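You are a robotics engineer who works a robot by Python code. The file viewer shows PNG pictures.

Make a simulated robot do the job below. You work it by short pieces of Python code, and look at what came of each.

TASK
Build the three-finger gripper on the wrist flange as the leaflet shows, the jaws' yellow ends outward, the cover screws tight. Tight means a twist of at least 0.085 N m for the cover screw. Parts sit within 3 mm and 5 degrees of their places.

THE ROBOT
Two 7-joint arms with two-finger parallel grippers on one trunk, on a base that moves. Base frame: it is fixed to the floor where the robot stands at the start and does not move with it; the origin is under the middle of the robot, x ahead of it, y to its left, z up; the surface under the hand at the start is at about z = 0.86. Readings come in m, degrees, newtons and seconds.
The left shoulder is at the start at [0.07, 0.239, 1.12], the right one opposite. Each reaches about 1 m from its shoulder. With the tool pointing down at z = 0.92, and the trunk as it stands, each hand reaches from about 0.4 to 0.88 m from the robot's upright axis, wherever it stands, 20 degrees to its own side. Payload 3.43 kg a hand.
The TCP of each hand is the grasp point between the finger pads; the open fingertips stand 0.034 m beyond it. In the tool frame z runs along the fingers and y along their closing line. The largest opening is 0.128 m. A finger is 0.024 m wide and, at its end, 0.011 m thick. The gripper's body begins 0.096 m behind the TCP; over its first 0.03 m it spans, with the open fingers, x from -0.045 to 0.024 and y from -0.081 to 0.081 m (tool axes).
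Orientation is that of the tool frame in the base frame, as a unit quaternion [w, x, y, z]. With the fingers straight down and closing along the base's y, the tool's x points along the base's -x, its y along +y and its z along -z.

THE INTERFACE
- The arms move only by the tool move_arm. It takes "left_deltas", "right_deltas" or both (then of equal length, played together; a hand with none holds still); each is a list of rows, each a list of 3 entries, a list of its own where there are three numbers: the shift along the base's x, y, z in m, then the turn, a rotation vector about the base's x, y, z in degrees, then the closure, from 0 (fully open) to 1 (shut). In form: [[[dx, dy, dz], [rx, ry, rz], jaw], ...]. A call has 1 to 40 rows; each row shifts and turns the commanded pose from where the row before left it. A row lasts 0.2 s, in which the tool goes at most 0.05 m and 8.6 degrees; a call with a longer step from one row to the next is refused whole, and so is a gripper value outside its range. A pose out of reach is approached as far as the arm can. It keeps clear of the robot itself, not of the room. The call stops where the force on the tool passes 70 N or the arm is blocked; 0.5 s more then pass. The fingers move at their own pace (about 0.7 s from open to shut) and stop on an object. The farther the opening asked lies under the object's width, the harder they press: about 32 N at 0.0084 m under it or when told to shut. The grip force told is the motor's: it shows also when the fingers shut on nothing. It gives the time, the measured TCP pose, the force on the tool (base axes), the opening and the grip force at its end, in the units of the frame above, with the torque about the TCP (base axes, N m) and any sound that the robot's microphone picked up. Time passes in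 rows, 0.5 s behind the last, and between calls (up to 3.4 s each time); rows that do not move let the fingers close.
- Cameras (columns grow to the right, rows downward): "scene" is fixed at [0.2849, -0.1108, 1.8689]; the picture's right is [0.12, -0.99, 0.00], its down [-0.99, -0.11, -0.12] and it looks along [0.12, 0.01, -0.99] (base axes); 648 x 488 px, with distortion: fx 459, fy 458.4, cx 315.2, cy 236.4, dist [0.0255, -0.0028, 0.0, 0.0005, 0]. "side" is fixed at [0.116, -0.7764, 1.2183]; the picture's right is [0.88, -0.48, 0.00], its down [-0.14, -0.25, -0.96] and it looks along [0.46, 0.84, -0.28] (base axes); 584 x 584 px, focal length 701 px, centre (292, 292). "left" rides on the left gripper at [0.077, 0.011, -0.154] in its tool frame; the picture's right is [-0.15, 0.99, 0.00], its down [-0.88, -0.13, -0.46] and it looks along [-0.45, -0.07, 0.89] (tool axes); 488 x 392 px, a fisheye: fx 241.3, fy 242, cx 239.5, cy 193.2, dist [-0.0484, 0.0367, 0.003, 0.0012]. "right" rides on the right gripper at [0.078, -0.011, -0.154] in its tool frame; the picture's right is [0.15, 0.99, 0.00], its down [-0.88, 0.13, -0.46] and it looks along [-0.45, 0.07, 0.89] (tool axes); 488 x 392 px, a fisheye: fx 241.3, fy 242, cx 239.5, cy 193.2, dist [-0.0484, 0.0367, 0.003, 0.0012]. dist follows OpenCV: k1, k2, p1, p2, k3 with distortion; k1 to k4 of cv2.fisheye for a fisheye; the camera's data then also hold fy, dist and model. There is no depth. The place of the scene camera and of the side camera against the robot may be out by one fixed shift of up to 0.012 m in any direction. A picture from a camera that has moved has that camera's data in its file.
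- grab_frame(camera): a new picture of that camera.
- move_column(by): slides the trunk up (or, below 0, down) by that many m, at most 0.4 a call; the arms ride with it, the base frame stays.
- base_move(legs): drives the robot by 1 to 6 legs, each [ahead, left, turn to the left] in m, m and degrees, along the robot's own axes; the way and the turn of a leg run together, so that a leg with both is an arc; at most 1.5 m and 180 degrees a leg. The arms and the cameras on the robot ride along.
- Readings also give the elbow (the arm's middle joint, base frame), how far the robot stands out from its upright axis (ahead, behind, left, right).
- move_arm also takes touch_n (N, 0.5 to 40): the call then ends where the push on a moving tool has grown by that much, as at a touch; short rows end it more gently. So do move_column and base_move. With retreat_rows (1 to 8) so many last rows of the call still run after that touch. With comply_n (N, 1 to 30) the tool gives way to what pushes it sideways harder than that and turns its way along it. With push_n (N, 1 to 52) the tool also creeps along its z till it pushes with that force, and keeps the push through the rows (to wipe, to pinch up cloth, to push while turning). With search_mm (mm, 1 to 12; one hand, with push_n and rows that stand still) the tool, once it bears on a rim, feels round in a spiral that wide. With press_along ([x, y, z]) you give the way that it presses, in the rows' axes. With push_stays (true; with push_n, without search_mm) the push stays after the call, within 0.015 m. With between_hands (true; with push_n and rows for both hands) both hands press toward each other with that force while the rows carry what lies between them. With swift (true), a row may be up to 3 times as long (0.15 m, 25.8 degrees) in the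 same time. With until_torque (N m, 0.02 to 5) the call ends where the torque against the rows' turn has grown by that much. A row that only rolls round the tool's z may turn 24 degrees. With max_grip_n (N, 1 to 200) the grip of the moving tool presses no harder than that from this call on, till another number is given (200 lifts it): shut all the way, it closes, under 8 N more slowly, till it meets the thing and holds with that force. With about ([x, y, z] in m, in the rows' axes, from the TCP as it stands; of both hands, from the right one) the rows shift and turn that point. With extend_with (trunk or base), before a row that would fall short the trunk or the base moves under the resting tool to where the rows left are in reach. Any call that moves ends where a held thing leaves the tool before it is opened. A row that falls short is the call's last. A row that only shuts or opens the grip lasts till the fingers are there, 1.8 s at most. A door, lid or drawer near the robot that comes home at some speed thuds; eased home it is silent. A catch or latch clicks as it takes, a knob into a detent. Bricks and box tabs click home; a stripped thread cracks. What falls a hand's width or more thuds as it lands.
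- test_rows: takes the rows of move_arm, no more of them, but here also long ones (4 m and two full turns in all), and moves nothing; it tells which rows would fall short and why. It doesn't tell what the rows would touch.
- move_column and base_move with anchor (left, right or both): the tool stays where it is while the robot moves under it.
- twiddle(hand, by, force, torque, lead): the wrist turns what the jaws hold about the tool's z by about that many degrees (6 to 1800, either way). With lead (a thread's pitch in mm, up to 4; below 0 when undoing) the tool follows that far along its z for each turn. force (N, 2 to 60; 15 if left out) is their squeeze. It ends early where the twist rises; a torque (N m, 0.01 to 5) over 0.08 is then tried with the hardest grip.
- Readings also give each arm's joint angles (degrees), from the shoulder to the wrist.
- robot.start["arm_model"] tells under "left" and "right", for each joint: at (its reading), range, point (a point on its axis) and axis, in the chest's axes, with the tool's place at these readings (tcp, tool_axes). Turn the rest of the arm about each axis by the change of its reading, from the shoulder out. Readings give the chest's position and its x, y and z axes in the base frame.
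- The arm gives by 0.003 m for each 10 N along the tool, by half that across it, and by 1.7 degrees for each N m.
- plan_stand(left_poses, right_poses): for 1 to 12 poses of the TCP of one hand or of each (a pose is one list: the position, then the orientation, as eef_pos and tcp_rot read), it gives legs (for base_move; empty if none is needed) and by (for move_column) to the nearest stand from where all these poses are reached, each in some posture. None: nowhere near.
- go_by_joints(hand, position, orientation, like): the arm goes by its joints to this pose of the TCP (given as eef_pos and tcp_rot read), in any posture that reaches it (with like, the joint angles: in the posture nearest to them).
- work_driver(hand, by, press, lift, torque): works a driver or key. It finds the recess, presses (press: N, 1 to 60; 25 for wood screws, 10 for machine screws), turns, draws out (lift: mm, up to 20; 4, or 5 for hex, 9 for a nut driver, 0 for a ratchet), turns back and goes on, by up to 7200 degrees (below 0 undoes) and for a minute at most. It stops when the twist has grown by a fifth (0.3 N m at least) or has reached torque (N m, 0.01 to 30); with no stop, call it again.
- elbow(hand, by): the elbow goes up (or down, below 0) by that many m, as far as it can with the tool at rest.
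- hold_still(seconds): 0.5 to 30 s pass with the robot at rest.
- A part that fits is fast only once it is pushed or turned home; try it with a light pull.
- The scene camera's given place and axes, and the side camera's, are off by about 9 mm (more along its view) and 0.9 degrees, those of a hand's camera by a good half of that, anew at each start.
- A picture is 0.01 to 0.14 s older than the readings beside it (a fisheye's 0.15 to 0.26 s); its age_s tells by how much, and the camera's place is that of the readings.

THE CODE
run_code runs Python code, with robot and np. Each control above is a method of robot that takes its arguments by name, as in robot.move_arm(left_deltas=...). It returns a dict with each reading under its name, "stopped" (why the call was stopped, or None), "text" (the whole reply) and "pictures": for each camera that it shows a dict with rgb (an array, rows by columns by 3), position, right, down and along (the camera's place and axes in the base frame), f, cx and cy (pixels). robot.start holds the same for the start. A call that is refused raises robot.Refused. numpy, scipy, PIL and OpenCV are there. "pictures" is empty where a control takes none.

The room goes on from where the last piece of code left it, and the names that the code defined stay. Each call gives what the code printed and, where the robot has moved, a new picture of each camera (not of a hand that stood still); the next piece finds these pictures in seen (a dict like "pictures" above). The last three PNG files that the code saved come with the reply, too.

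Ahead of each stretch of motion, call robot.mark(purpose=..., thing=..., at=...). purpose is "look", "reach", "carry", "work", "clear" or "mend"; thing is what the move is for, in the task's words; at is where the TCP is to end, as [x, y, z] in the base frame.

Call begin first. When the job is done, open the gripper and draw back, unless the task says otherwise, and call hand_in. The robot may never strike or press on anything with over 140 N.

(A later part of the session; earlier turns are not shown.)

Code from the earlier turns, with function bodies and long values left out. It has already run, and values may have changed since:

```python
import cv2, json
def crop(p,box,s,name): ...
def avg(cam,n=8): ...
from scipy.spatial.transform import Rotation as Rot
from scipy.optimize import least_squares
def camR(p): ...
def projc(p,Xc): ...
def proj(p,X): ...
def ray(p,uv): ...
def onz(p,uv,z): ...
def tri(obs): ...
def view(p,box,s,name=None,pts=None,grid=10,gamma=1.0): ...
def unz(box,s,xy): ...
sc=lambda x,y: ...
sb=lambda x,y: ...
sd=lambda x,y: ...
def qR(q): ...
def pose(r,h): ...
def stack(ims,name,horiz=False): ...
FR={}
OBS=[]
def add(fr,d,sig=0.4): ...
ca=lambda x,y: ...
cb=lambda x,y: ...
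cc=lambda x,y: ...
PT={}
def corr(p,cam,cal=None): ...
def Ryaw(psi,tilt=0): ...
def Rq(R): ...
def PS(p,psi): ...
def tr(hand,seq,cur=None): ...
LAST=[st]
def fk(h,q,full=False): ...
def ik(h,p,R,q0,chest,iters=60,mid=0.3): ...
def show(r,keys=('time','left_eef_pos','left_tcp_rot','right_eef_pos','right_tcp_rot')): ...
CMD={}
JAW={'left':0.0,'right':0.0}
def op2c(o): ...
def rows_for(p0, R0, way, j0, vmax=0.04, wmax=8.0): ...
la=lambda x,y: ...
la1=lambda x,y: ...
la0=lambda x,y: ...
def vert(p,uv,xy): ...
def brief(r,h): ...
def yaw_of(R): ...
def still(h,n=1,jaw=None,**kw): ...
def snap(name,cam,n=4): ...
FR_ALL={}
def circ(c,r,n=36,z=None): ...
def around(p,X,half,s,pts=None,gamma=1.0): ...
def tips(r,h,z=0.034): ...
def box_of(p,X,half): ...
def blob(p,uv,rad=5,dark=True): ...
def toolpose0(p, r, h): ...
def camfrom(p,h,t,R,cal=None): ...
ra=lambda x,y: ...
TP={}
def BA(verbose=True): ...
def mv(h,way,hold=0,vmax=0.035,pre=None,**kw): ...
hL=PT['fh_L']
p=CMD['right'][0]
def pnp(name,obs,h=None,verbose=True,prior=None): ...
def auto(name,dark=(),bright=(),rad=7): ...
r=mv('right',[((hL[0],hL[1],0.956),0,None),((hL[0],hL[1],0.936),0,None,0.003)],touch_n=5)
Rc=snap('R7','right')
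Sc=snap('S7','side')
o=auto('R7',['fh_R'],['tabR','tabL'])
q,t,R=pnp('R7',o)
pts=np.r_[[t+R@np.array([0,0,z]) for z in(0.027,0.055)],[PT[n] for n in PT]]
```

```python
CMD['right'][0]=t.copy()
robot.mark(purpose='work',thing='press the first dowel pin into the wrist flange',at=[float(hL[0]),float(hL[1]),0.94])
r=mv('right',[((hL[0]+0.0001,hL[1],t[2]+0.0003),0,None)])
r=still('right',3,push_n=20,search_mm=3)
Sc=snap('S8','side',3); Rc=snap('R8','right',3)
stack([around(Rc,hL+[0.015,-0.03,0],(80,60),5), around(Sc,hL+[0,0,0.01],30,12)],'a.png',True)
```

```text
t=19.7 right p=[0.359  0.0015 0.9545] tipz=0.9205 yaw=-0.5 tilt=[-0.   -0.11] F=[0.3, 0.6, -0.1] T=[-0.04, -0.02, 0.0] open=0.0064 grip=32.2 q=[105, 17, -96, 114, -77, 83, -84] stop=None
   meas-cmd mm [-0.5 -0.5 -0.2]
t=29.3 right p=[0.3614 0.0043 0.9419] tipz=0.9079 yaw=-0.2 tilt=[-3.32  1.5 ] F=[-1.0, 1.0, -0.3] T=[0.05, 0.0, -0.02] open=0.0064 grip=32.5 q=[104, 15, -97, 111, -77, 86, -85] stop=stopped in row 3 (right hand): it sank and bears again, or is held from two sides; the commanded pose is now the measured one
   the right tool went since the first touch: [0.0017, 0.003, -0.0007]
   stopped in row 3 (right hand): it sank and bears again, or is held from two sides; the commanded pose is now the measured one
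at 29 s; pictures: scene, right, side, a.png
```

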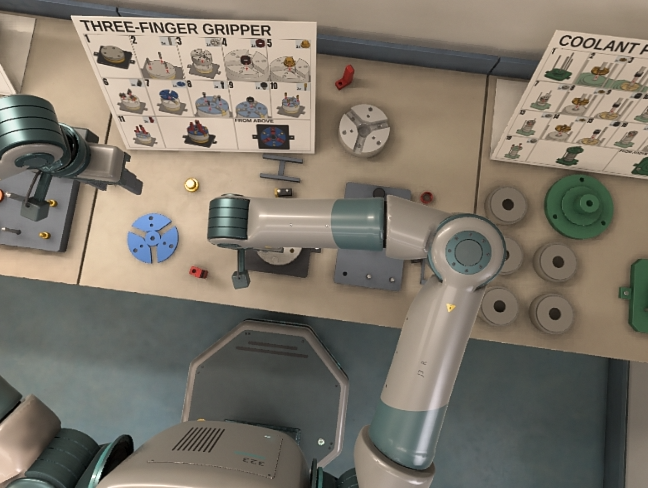

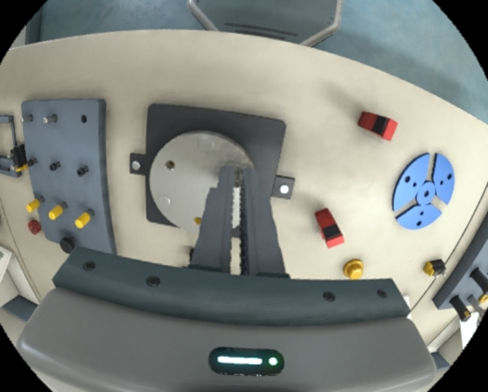

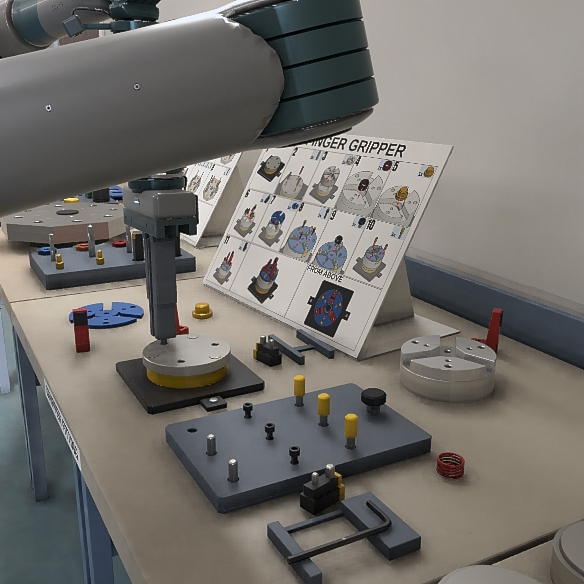

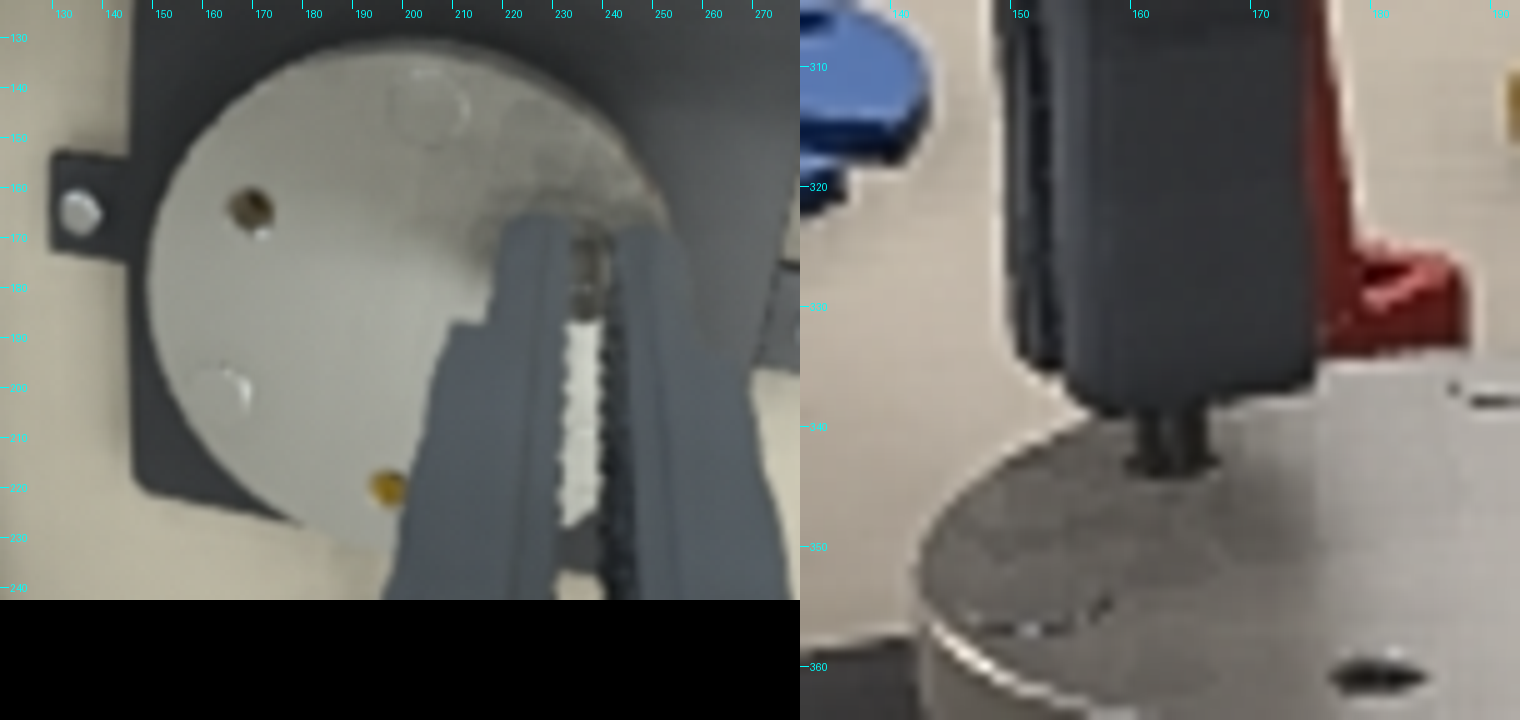

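```python
t,R=pose(LAST[0],'right'); CMD['right']=[t,R]
g=t+R@np.array([0,0,0.030]); print('grip pt',g)
r=mv('right',[((g[0],g[1],g[2]+0.030),0,None),((g[0],g[1],g[2]+0.0318),0,None)],hold=3)
Sc=snap('S9','side',3); Rc=snap('R9','right',3)
stack([around(Rc,hL+[0.015,-0.03,0],(80,60),5), around(Sc,hL+[0,0,0.01],30,12)],'a.png',True)
```

```text
grip pt [0.3606 0.0026 0.912 ]
t=30.3 right p=[0.3601 0.0019 0.9432] tipz=0.9092 yaw=-0.2 tilt=[-0.34  0.12] F=[-3.3, -1.1, -0.7] T=[-0.01, 0.15, 0.0] open=0.0064 grip=32.1 q=[104, 17, -96, 114, -79, 84, -84] stop=None
   meas-cmd mm [-0.5 -0.7 -0.6]
at 30 s; pictures: scene, right, side, a.png
```

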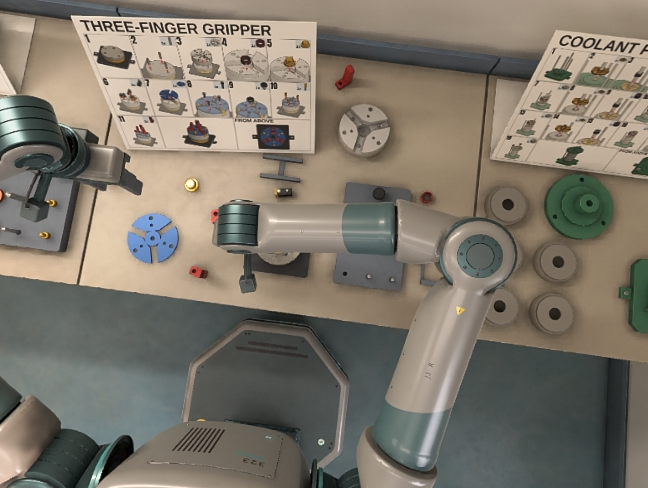

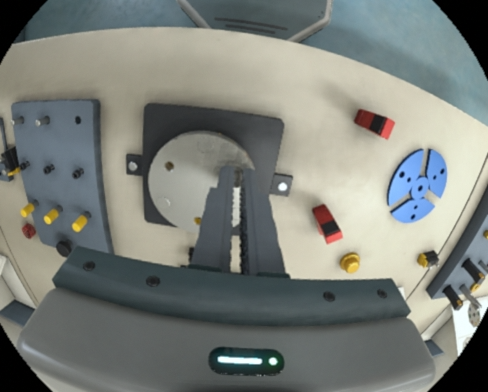

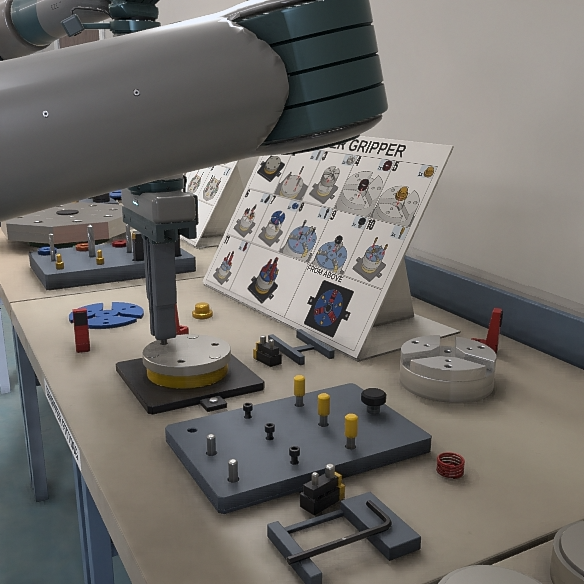

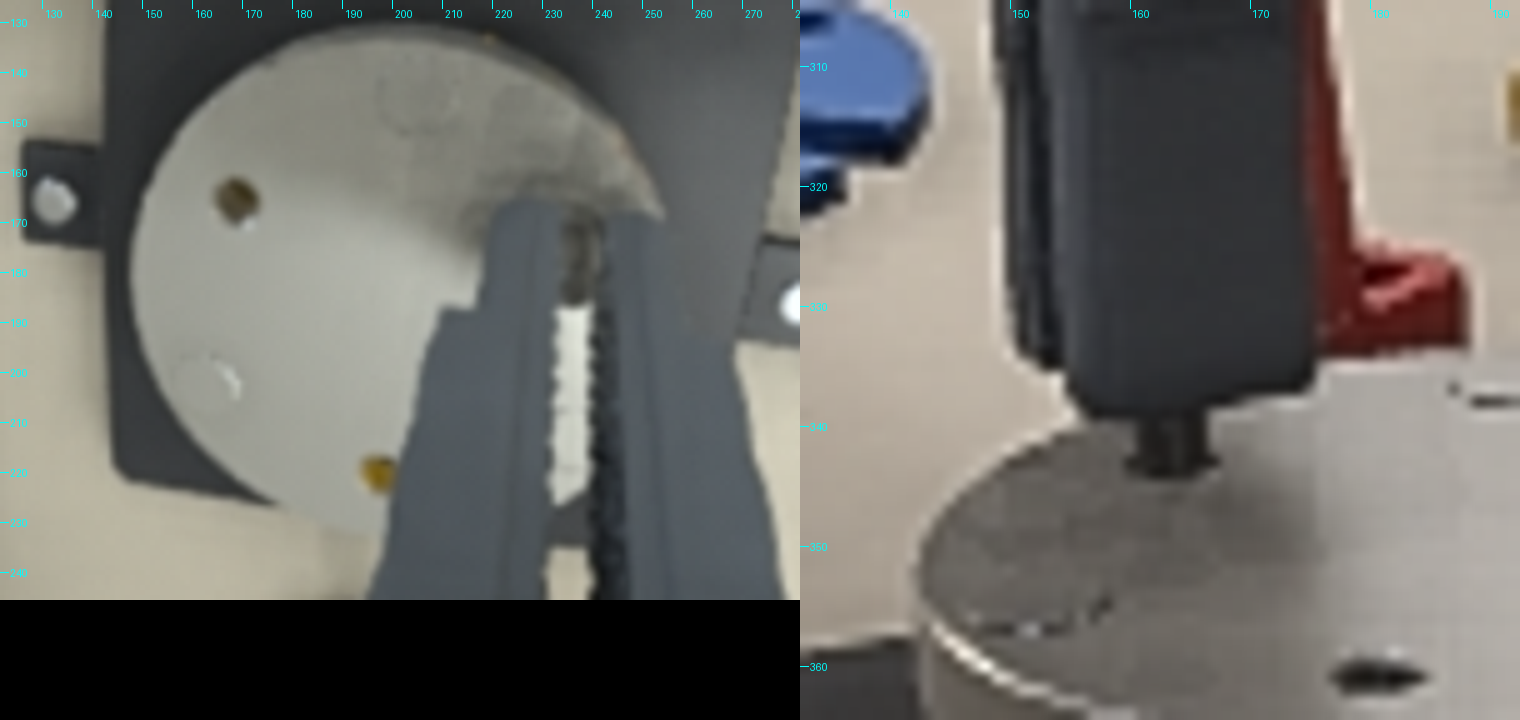

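```python
r=mv('right',[(CMD['right'][0]+[-0.0008,-0.0002,0.0015],0,None)],hold=3)
Sc2=snap('S10','side',3)
stack([around(Sc,hL+[0,0,0.01],30,12), around(Sc2,hL+[0,0,0.01],30,12)],'a.png',True)
```

```text
t=31.2 right p=[0.3604 0.0021 0.9442] tipz=0.9102 yaw=-0.3 tilt=[-0.23 -0.11] F=[-1.3, 0.3, -0.2] T=[0.03, 0.08, -0.02] open=0.0064 grip=31.9 q=[104, 17, -96, 114, -79, 84, -84] stop=None
   meas-cmd mm [ 0.6 -0.3 -1.1]
at 31 s; pictures: scene, side, a.png
```

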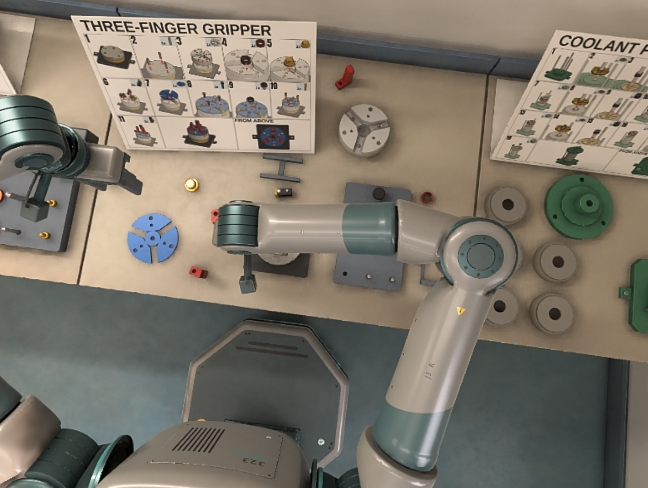

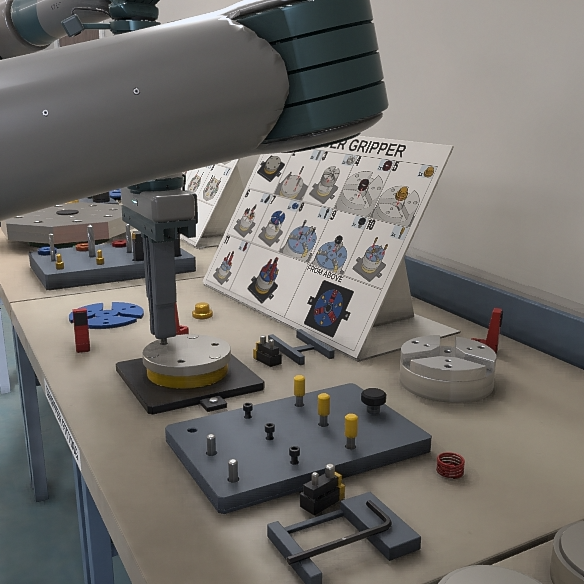

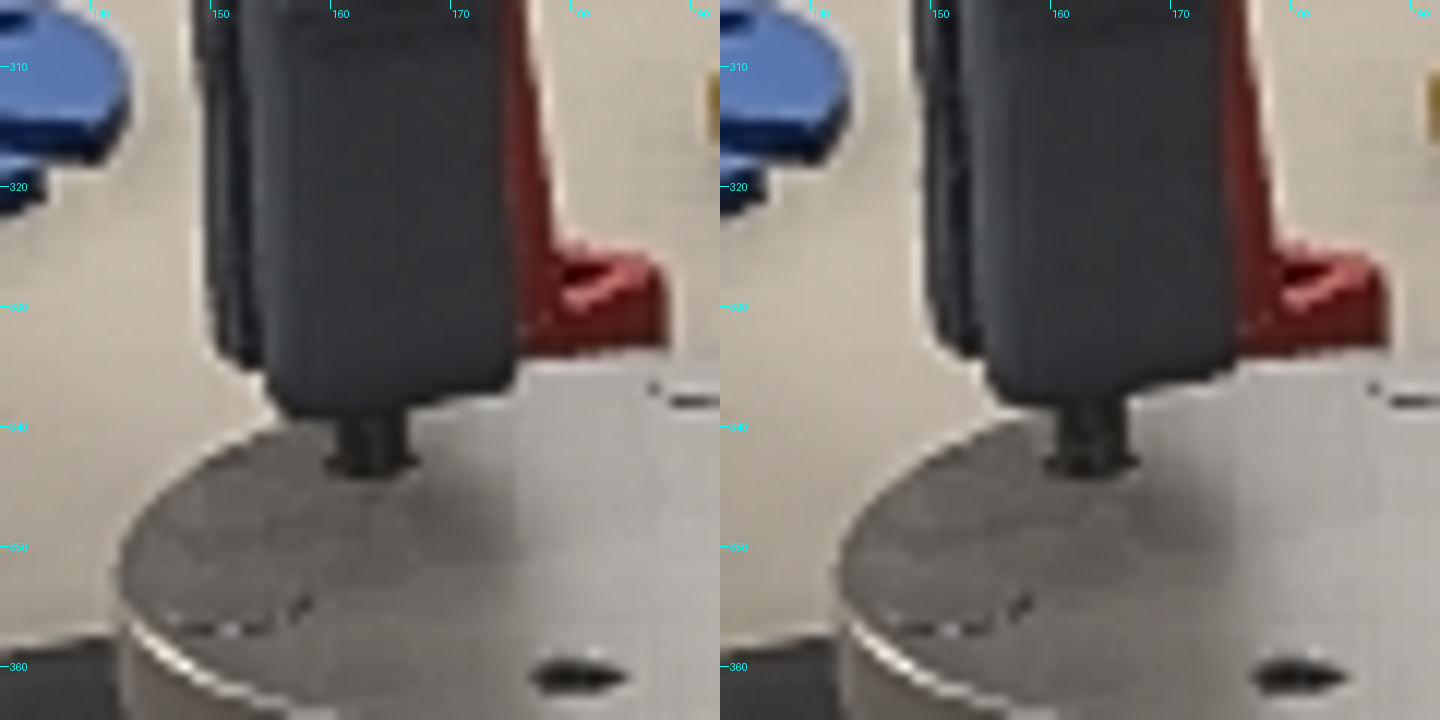

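```python
r=mv('right',[(CMD['right'][0]+[-0.0004,0,-0.002],0,None)],hold=8,push_n=32)
Sc3=snap('S11','side',3); Rc3=snap('R11','right',3)
stack([around(Rc,hL,30,8), around(Rc3,hL,30,8), around(Sc3,hL+[0,0,0.01],30,8)],'a.png',True)
```

```text
t=33.2 right p=[0.3604 0.0018 0.9331] tipz=0.8991 yaw=-0.5 tilt=[-0.12 -0.46] F=[0.6, -1.8, 32.2] T=[-0.05, 0.12, 0.01] open=0.0064 grip=32.0 q=[103, 17, -96, 114, -81, 83, -84] stop=None
   meas-cmd mm [  1.   -0.6 -10.2]
at 33 s; pictures: scene, right, side, a.png
```

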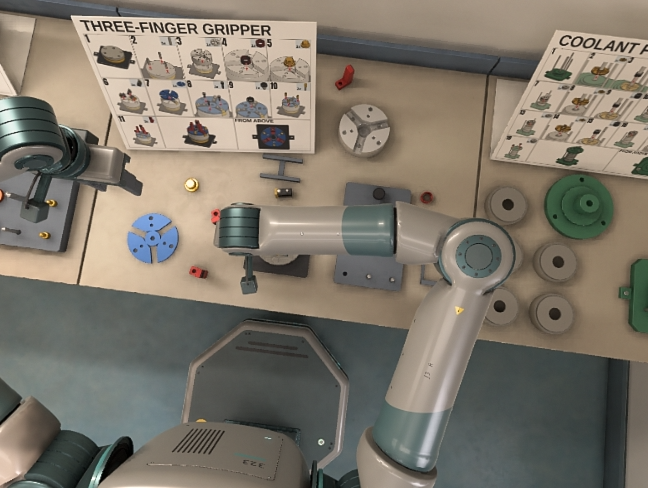

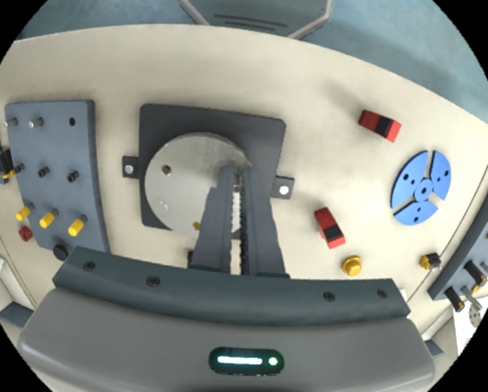

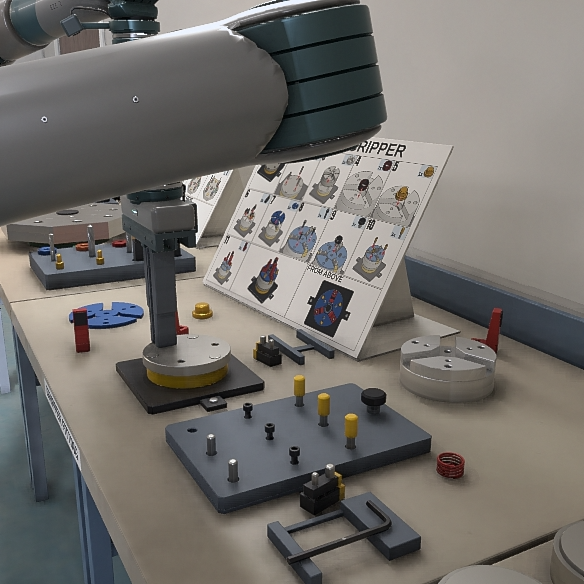

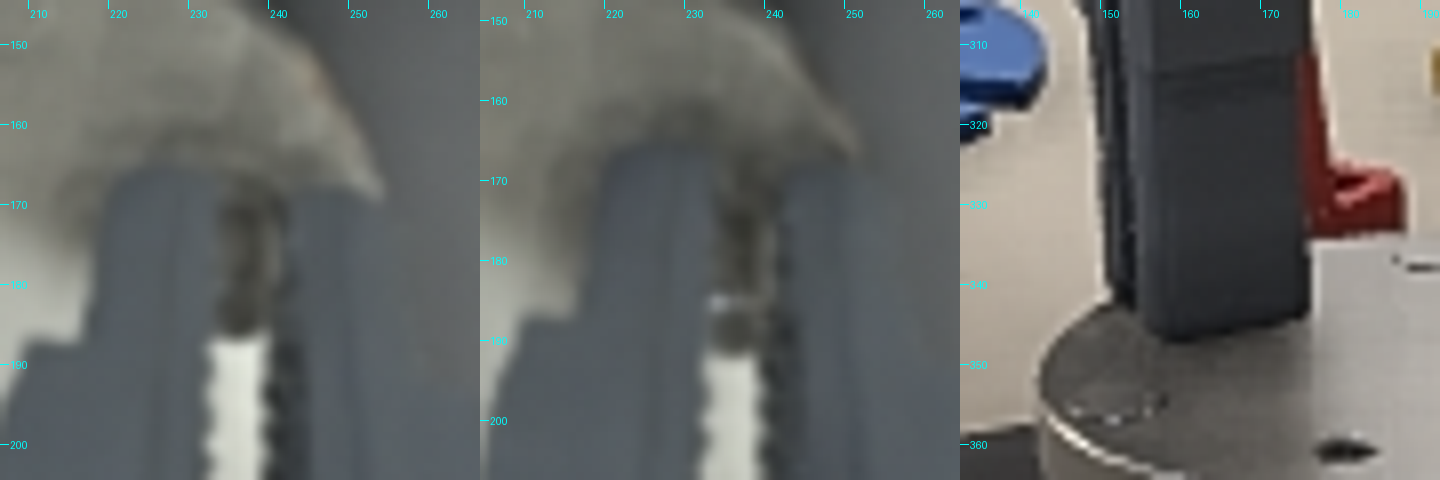

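```python
r=mv('right',[(CMD['right'][0]+[-0.0003,0,0.003],0,None)],hold=3)
Sc3=snap('S12','side',3); Rc4=snap('R12','right',3)
stack([around(Rc3,hL,30,8), around(Rc4,hL,30,8), around(Sc3,hL+[0,0,0.01],30,8)],'a.png',True)
```

```text
t=34.1 right p=[0.3605 0.0019 0.9331] tipz=0.8991 yaw=-0.2 tilt=[-0.12 -0.57] F=[-0.2, -1.8, 25.3] T=[-0.06, 0.05, 0.01] open=0.0064 grip=32.0 q=[103, 17, -96, 114, -81, 83, -84] stop=None
   meas-cmd mm [ 0.4  0.1 -3. ]
at 34 s; pictures: scene, side, a.png
```

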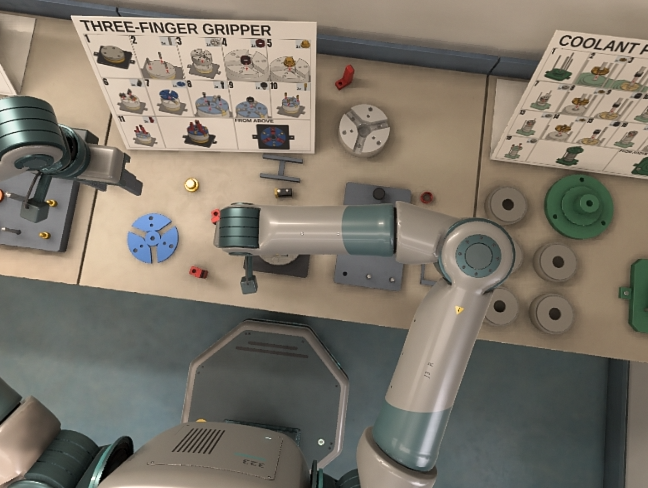

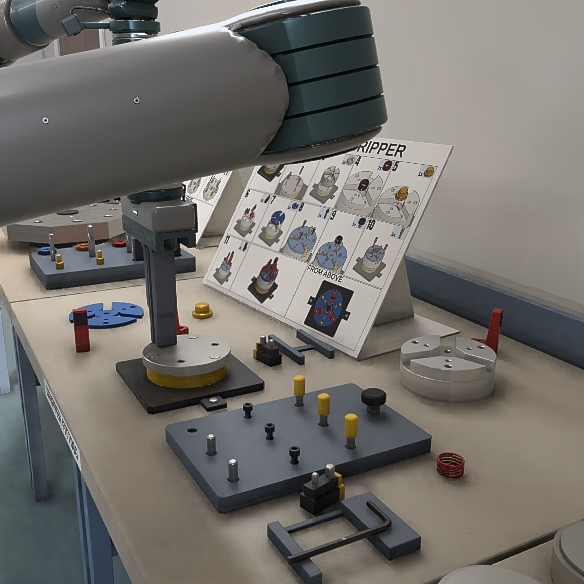

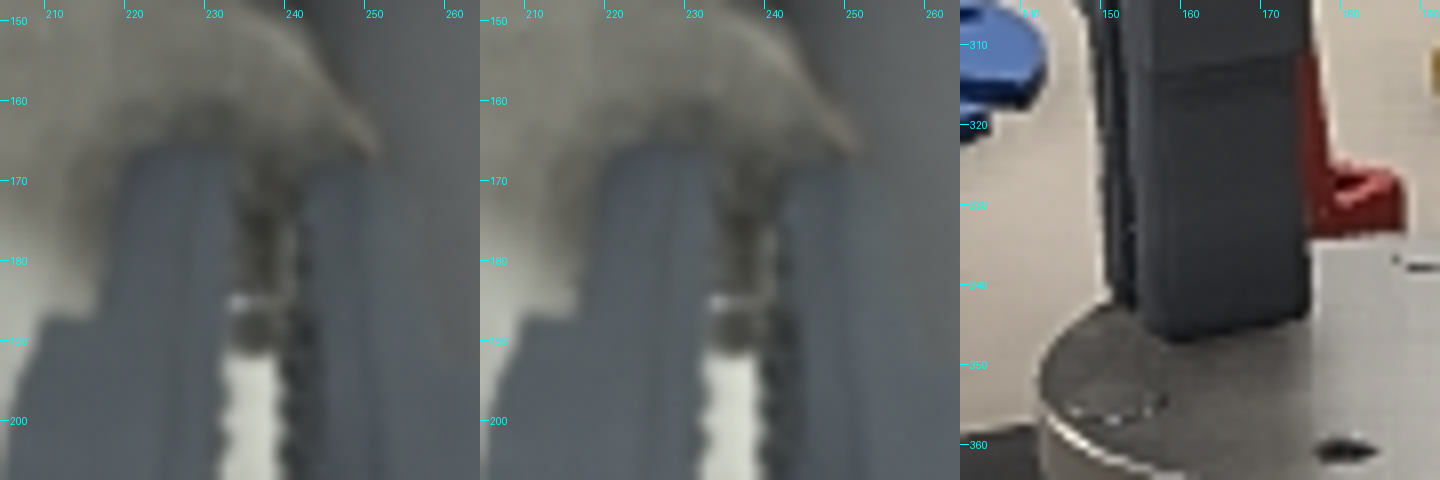

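```python
CMD['right'][0]=np.array([0.3601,0.0018,0.9331-0.0105])
r=mv('right',[(CMD['right'][0]+[-0.0003,0,0.013],0,None,0.007)],hold=3)
Sc3=snap('S12','side',3); Rc4=snap('R12','right',3)
stack([around(Rc3,hL,30,8), around(Rc4,hL,30,8), around(Sc3,hL+[0,0,0.01],30,8)],'a.png',True)
```

```text
t=35.2 right p=[0.3584 0.0023 0.9345] tipz=0.9005 yaw=-0.2 tilt=[-0.12 -0.69] F=[4.1, 1.2, -0.9] T=[0.06, -0.16, 0.03] open=0.0064 grip=32.1 q=[103, 17, -96, 115, -81, 83, -83] stop=None
   meas-cmd mm [-1.4  0.5 -1.1]
at 35 s; pictures: scene, side, a.png
```

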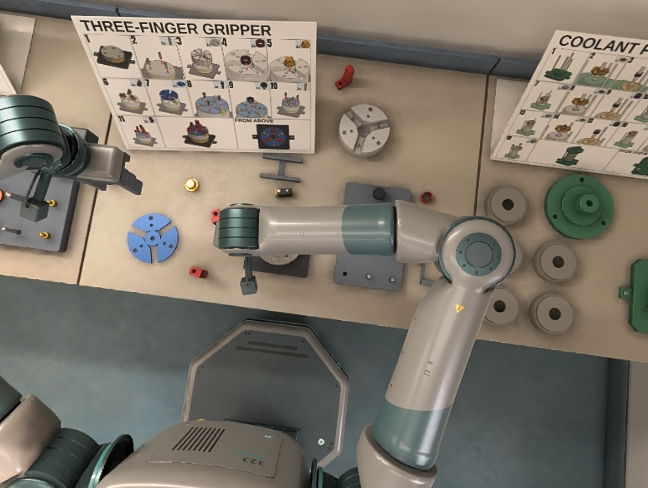

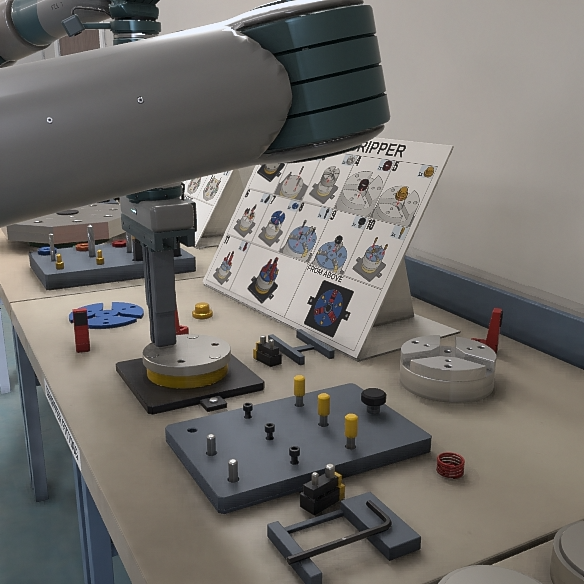

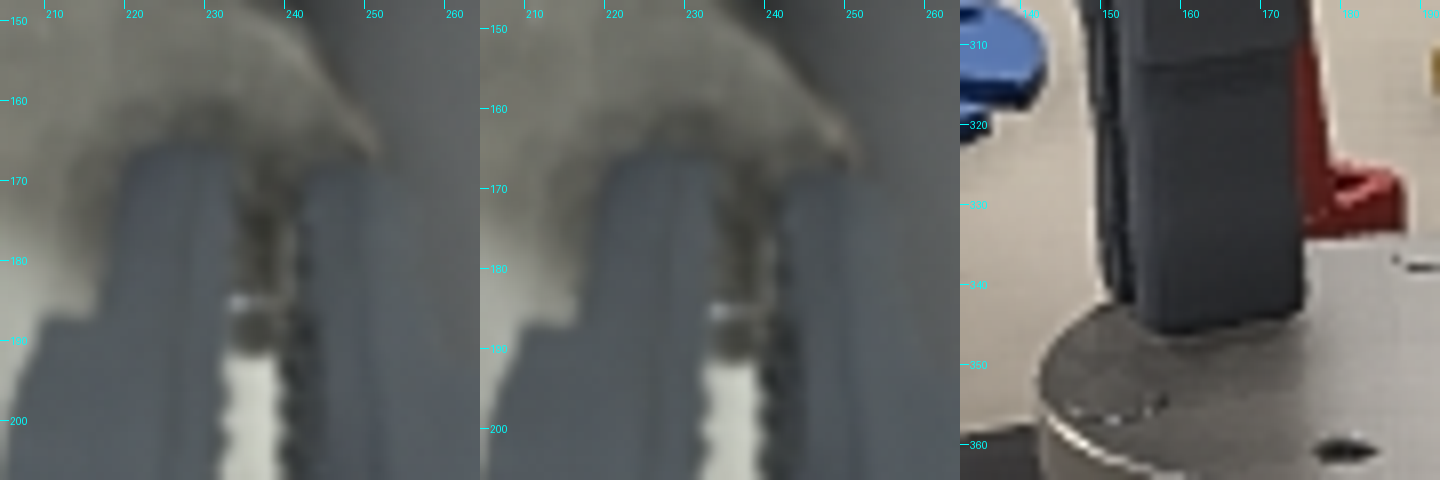

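```python
LM={'tabR':(False,0.0045),'tabL':(False,0.0045),'fh_R':(True,0.0045),'fh_far':(True,0.0045),'cover':(True,0.0045),'cv_far':(True,0.0045),'cv_R':(True,0.0045),'cv_L':(True,0.0045),'th1':(True,0.005)}
PT['th1']=np.array([PT['dow1'][0],PT['dow1'][1],0.8756])
def finger_mask(q,t,R,op):
    m=np.zeros((392,488),np.uint8)
    for sy in(-1,1):
        P=[t+R@np.array([sx*0.013,sy*(op/2+dy),z]) for sx in(-1,1) for dy,z in((0,0.035),(0.012,0.035),(0,-0.09),(0.022,-0.09),(0.021,-0.005))]
        cv2.fillConvexPoly(m,cv2.convexHull(np.round(proj(q,P)).astype(np.int32)),1)
    poly=np.array([[0,230],[70,238],[150,258],[240,268],[330,272],[400,270],[488,270],[488,392],[0,392]]) if q['hand']=='right' else np.array([[0,260],[60,256],[150,258],[240,254],[330,238],[420,220],[488,215],[488,392],[0,392]])
    cv2.fillPoly(m,[poly.astype(np.int32)],1); return m
def apnp(name,extra=None,skip=(),addba=False):
    c,p,r=FR_ALL[name]; t,R=toolpose0(p,r,c); q=camfrom(p,c,t,R); q['hand']=c
    m=finger_mask(q,t,R,r[c+'_opening']); dt=cv2.distanceTransform(1-m,cv2.DIST_L2,3)
    g=p['rgb'].astype(float).mean(2); o={}
    for n,(dark,rad) in LM.items():
        if n in skip: continue
        uv=proj(q,PT[n])[0]; rp=rad*241/np.linalg.norm(PT[n]-q['position']); rr=int(round(rp*1.25+2))
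        if not(12<uv[0]<475 and 12<uv[1]<380) or dt[int(uv[1]),int(uv[0])]<rr: continue
        b=blob(p,uv,rr,dark)
        if np.isfinite(b).all() and np.linalg.norm(b-uv)<3.5: o[n]=b
    if extra: o.update(extra)
    if len(o)>=3:
        q,t,R=pnp(name,o,verbose=False)
        o={n:b for n,b in o.items() if np.linalg.norm(proj(q,PT[n])[0]-b)<1.2}
    if not o: print('no landmarks'); return q,t,R
    q,t,R=pnp(name,o)
    if addba: FR[name]=FR_ALL[name]; add(name,o,0.35)
    return q,t,R
def look(h,name=None,n=3,**kw):
    name=name or f"{h[0].upper()}t{LAST[0]['time']}"; snap(name,h,n); q,t,R=apnp(name,**kw); CMD[h]=[t.copy(),R.copy()]; return q,t,R
d=PT['dow2']; p=CMD['right'][0]
robot.mark(purpose='clear',thing='first dowel pin',at=[0.3596,0.002,0.96])
r=mv('right',[(p+[0.0007,0,-0.0015],0,None),(p+[0.0007,0,-0.0015],0,op2c(0.02)),(p+[0.0007,0,-0.0015],0,op2c(0.02))])
robot.mark(purpose='reach',thing='second dowel pin',at=[float(d[0]),float(d[1]),0.919])
r=mv('right',[(p+[0,0,0.026],0,None),(p+[-0.005,-0.03,0.04],0,None),((d[0]+0.003,d[1]+0.025,0.962),0,None),((d[0],d[1],0.936),0,None,0.02)],hold=1)
q,t,R=look('right'); Sc=snap('S13','side',3)
pts=np.r_[[t+R@np.array([0,0,0.034])],[PT[n] for n in PT]]
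stack([around(q,d+[0,0.02,0],(90,60),5,pts), around(Sc,hL+[0,0,0.01],30,10,[hL,hL+[0,0,0.016]])],'a.png',True)
```

```text
t=36.1 right p=[0.3581 0.0021 0.9325] tipz=0.8985 yaw=-0.2 tilt=[-0.23  0.  ] F=[-0.9, -1.0, 1.3] T=[0.0, 0.03, 0.03] open=0.0195 grip=0.0 q=[103, 17, -96, 114, -80, 83, -84] stop=None
   meas-cmd mm [-2.4  0.3 -1.6]
t=39.3 right p=[ 0.3241 -0.2282  0.9399] tipz=0.9059 yaw=-0.2 tilt=[-0.23 -0.11] F=[0.5, -0.3, 0.6] T=[0.01, 0.04, 0.01] open=0.0195 grip=0.1 q=[104, 51, -96, 132, -81, 88, -99] stop=None
   meas-cmd mm [-1.   0.3  3.9]
Rt39.3 true tcp [ 0.3246 -0.2296  0.9395] yaw -0.23 vs cmd mm [ 0.5 -1.4 -0.4] res {'tabR': [0.0, -0.1], 'fh_R': [-0.1, 0.2], 'fh_far': [-0.1, 0.0], 'th1': [-0.0, -0.1]}
at 39 s; pictures: scene, right, side, a.png
```

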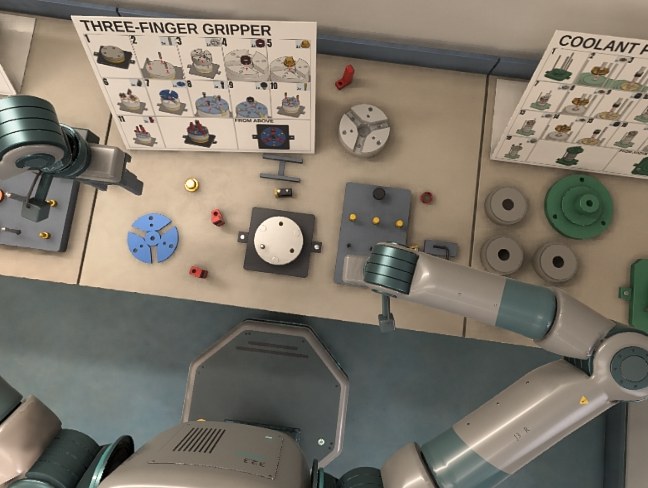

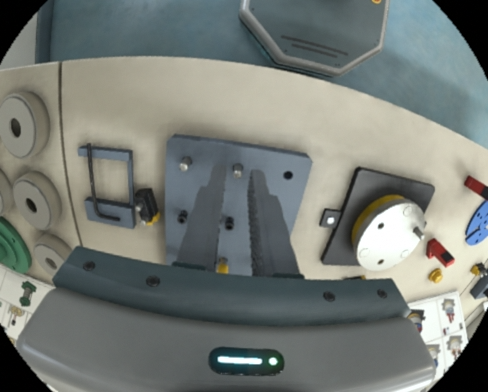

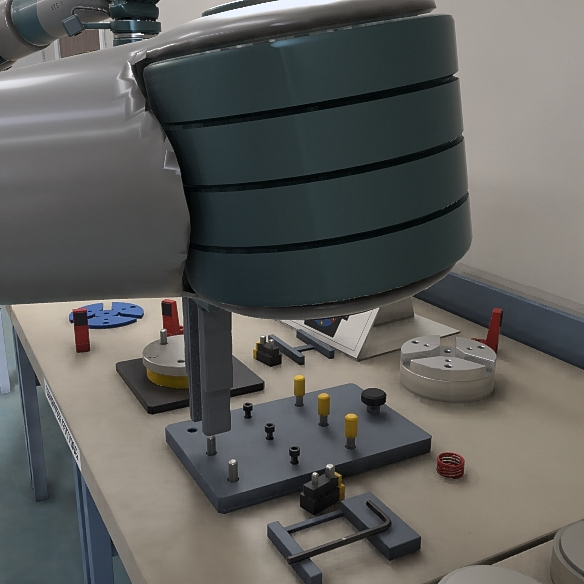

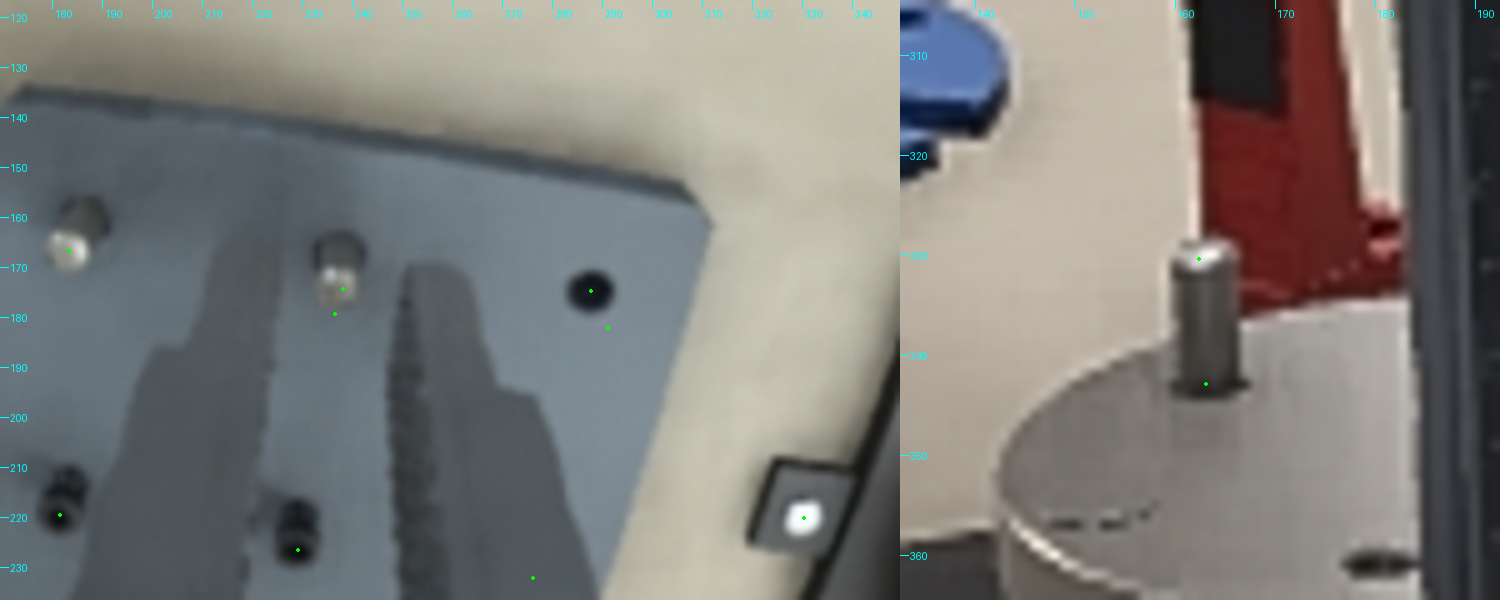

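```python
d=PT['dow2']+[0,-0.0004,0]
r=mv('right',[((d[0],d[1],0.920),0,None),((d[0],d[1],0.920),0,1.0)])
q,t,R=look('right'); print('dowel in tool',R.T@(d-t)); off=R.T@(d-t)
h=PT['fh_far']
robot.mark(purpose='carry',thing='second dowel pin to the far hole of the wrist flange',at=[float(h[0]),float(h[1]),0.942])
p=CMD['right'][0]
r=mv('right',[(p+[0,0,0.02],0,None,0.012),(p+[0.003,0.008,0.045],0,None),(p+[0.02,0.045,0.06],0,None),((h[0]-0.008,h[1]-0.025,0.976),0,None),((h[0],h[1],0.961),0,None,0.02)],hold=1)
PT['th2']=np.array([d[0],d[1],0.8756]); LM['th2']=(True,0.005)
q,t,R=look('right',skip=['fh_far']); Sc=snap('S14','side',3); print('hole in tool',R.T@(h-t))
pts=np.r_[[t+R@np.array([0,0,z]) for z in(0.027,0.055)],[PT[n] for n in PT]]
stack([around(q,h+[-0.025,0,0],(80,60),5,pts), around(Sc,h+[0,0,0.01],30,10,pts)],'a.png',True)
```

```text
t=40.1 right p=[ 0.3248 -0.2273  0.9275] tipz=0.8935 yaw=0.2 tilt=[-0.11 -0.34] F=[-1.9, -2.6, 26.4] T=[-0.13, 0.04, -0.03] open=0.0002 grip=24.5 q=[102, 51, -97, 133, -83, 87, -100] stop=None
   meas-cmd mm [-0.3  1.6  7.5]
Rt40.1 true tcp [ 0.3247 -0.2276  0.9275] yaw 0.16 vs cmd mm [-0.1 -0.3 -0. ] res {'tabR': [-0.0, -0.1], 'fh_R': [0.1, 0.4], 'th1': [-0.1, -0.3]}
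dowel in tool [-0.0001 -0.0012  0.0344]
t=43.8 right p=[ 0.4148 -0.0301  0.9484] tipz=0.9144 yaw=-0.1 tilt=[0.46 0.11] F=[-0.5, 0.0, 0.1] T=[0.02, 0.0, 0.03] open=0.0002 grip=25.0 q=[103, 21, -96, 108, -79, 85, -95] stop=None
   meas-cmd mm [  1.8  -0.3 -12.6]
Rt43.8 true tcp [ 0.4133 -0.0295  0.9486] yaw 0.08 vs cmd mm [-1.5  0.6  0.2] res {'tabR': [0.3, 0.3], 'tabL': [-0.0, -0.6], 'fh_R': [-0.2, 0.1], 'cover': [0.0, 0.1], 'cv_far': [-0.1, -0.2], 'cv_R': [0.4, 0.3], 'cv_L': [-0.1, -0.0], 'th1': [-0.0, -0.1], 'th2': [-0.1, -0.4]}
hole in tool [ 0.0001 -0.0006  0.0495]
at 44 s; pictures: scene, right, side, a.png
```

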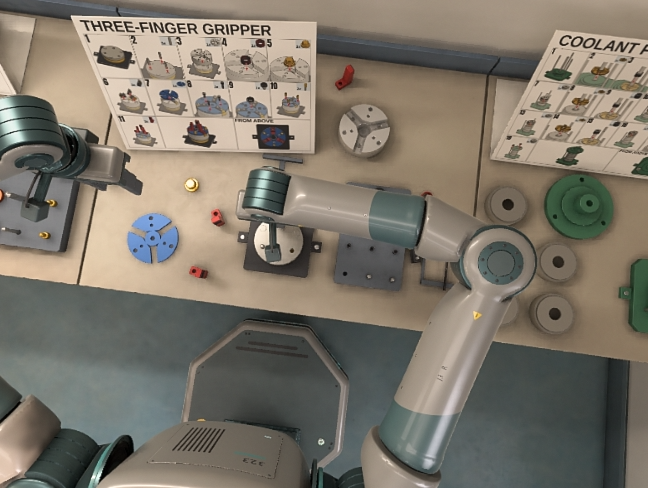

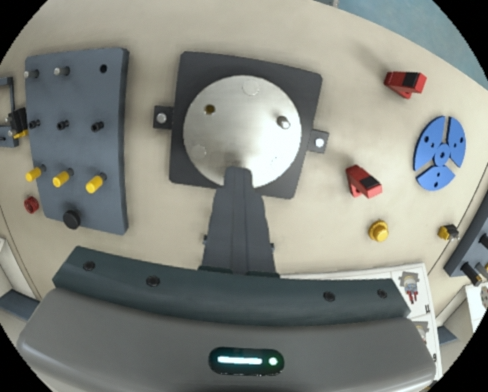

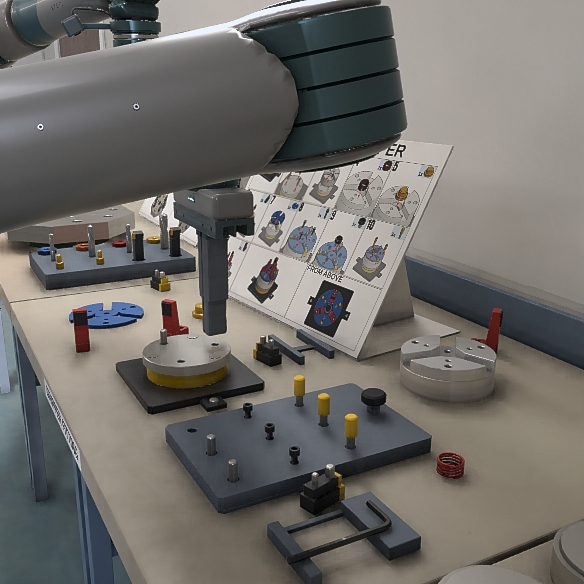

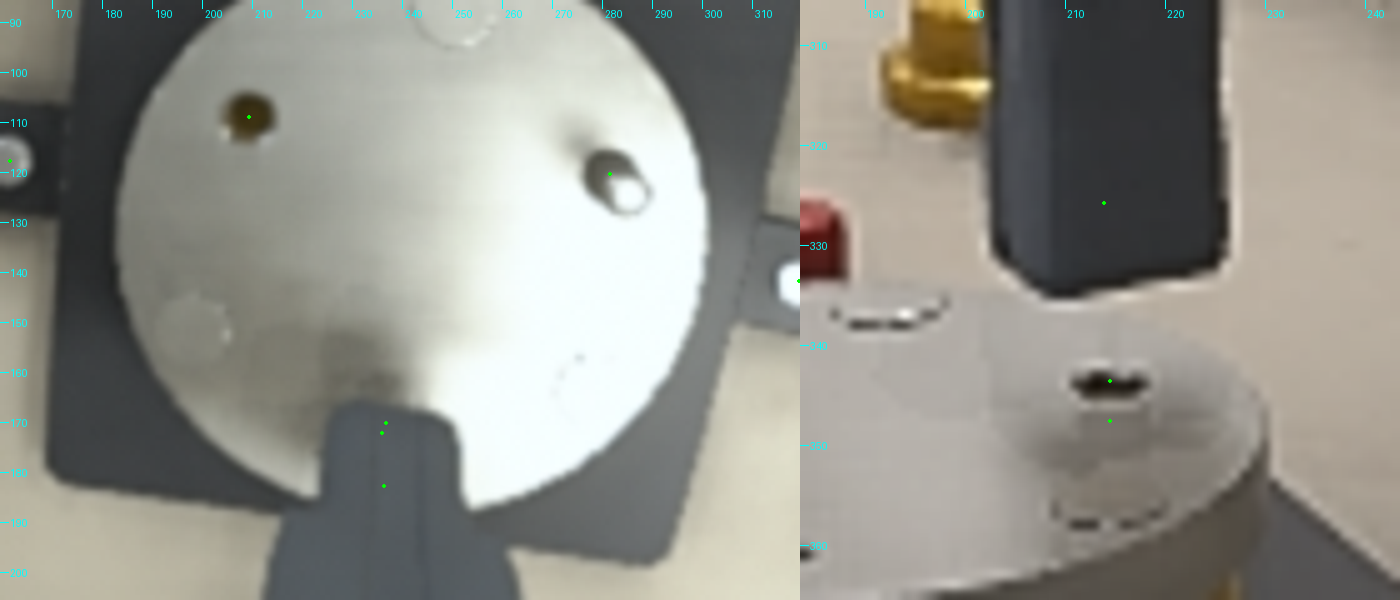

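```python
for f,(c,p,r) in FR_ALL.items():
    if c=='right': print(f,r['time'],r['right_eef_pos'],r['chest position'],r['trunk travel left (down, up)'],r['right_elbow'])
print(LAST[0]['text'])
around(Sc,PT['dow2'],50,9,[PT[n] for n in('dow2','dow3','th1','th2')]).save('a.png')
```

```text
R4 13.2 [0.3244, -0.1801, 0.9351] [-0.1188, 0.0001, 1.119] [-0.6, 0.34] [0.269, -0.5135, 1.2014]
R5 14.7 [0.3258, -0.1798, 0.9206] [-0.1187, 0.0, 1.1189] [-0.6, 0.34] [0.2715, -0.5122, 1.191]
R0 0.0 [0.4491, -0.4005, 1.1126] [0.0043, -0.0012, 1.1186] [-0.6, 0.34] [0.1575, -0.5724, 1.3726]
R1 2.1 [0.3265, -0.4023, 1.1137] [-0.1177, -0.0019, 1.1187] [-0.6, 0.34] [0.0354, -0.5743, 1.3706]
R3 11.9 [0.3281, -0.18, 1.0205] [-0.1179, 0.0003, 1.119] [-0.6, 0.34] [0.2568, -0.5128, 1.2475]
R6 17.8 [0.3602, 0.0042, 0.9643] [-0.1169, 0.0006, 1.1186] [-0.6, 0.34] [0.3523, -0.3346, 1.233]
R7 19.1 [0.3598, 0.0044, 0.9539] [-0.1168, 0.0006, 1.1186] [-0.599, 0.341] [0.3555, -0.3325, 1.2277]
R8 29.3 [0.3614, 0.0043, 0.9419] [-0.1166, 0.0008, 1.1183] [-0.599, 0.341] [0.3572, -0.3232, 1.218]
R9 30.3 [0.3601, 0.0019, 0.9432] [-0.1172, 0.0004, 1.1186] [-0.599, 0.341] [0.3535, -0.3319, 1.2126]
R11 33.2 [0.3604, 0.0018, 0.9331] [-0.1193, 0.0012, 1.1176] [-0.599, 0.341] [0.3554, -0.3355, 1.2054]
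R12 35.2 [0.3584, 0.0023, 0.9345] [-0.1163, 0.002, 1.117] [-0.599, 0.341] [0.3572, -0.3346, 1.212]
Rt39.3 39.3 [0.3241, -0.2282, 0.9399] [-0.1182, -0.0, 1.1191] [-0.599, 0.341] [0.231, -0.5512, 1.1852]
Rt40.1 40.1 [0.3248, -0.2273, 0.9275] [-0.1199, 0.0007, 1.1202] [-0.599, 0.341] [0.2324, -0.5555, 1.1815]
Rt43.8 43.8 [0.4148, -0.0301, 0.9484] [-0.1175, 0.0016, 1.1186] [-0.599, 0.341] [0.3468, -0.3639, 1.21]
time: 43.8
left_eef_pos: [0.4219, 0.243, 1.1004]
left_tcp_rot: [0.0, 0.002, 1.0, -0.001]
left_wrist_force: [0.0, 0.4, 0.2]
left_wrist_torque: [0.0, 0.01, -0.01]
left_opening: 0.0501
left_grasp_force: 0.1
left_joint angles: [115.7, 45.3, -90.5, 106.2, -67.6, 101.6, -117.0]
left_elbow: [0.2432, 0.5222, 1.2605]
right_eef_pos: [0.4148, -0.0301, 0.9484]
right_tcp_rot: [-0.001, 0.001, 1.0, 0.004]
right_wrist_force: [-0.5, 0.0, 0.1]
right_wrist_torque: [0.02, 0.0, 0.03]
right_opening: 0.0002
right_grasp_force: 25.0
right_joint angles: [102.6, 21.2, -95.5, 107.5, -79.1, 85.2, -94.9]
right_elbow: [0.3468, -0.3639, 1.21]
right joints allow a turn about the tool's z of: [300.0, -70.0]
trunk travel left (down, up): [-0.599, 0.341]
robot x, y, heading: [-0.128, 0.0009, -0.3]
stands out: [0.595, 0.299, 0.593, 0.427]
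chest position: [-0.1175, 0.0016, 1.1186]
chest axes: [[1.0, -0.0023, -0.0043], [0.0023, 1.0, -0.0008], [0.0043, 0.0008, 1.0]]
at 44 s; pictures: a.png
```

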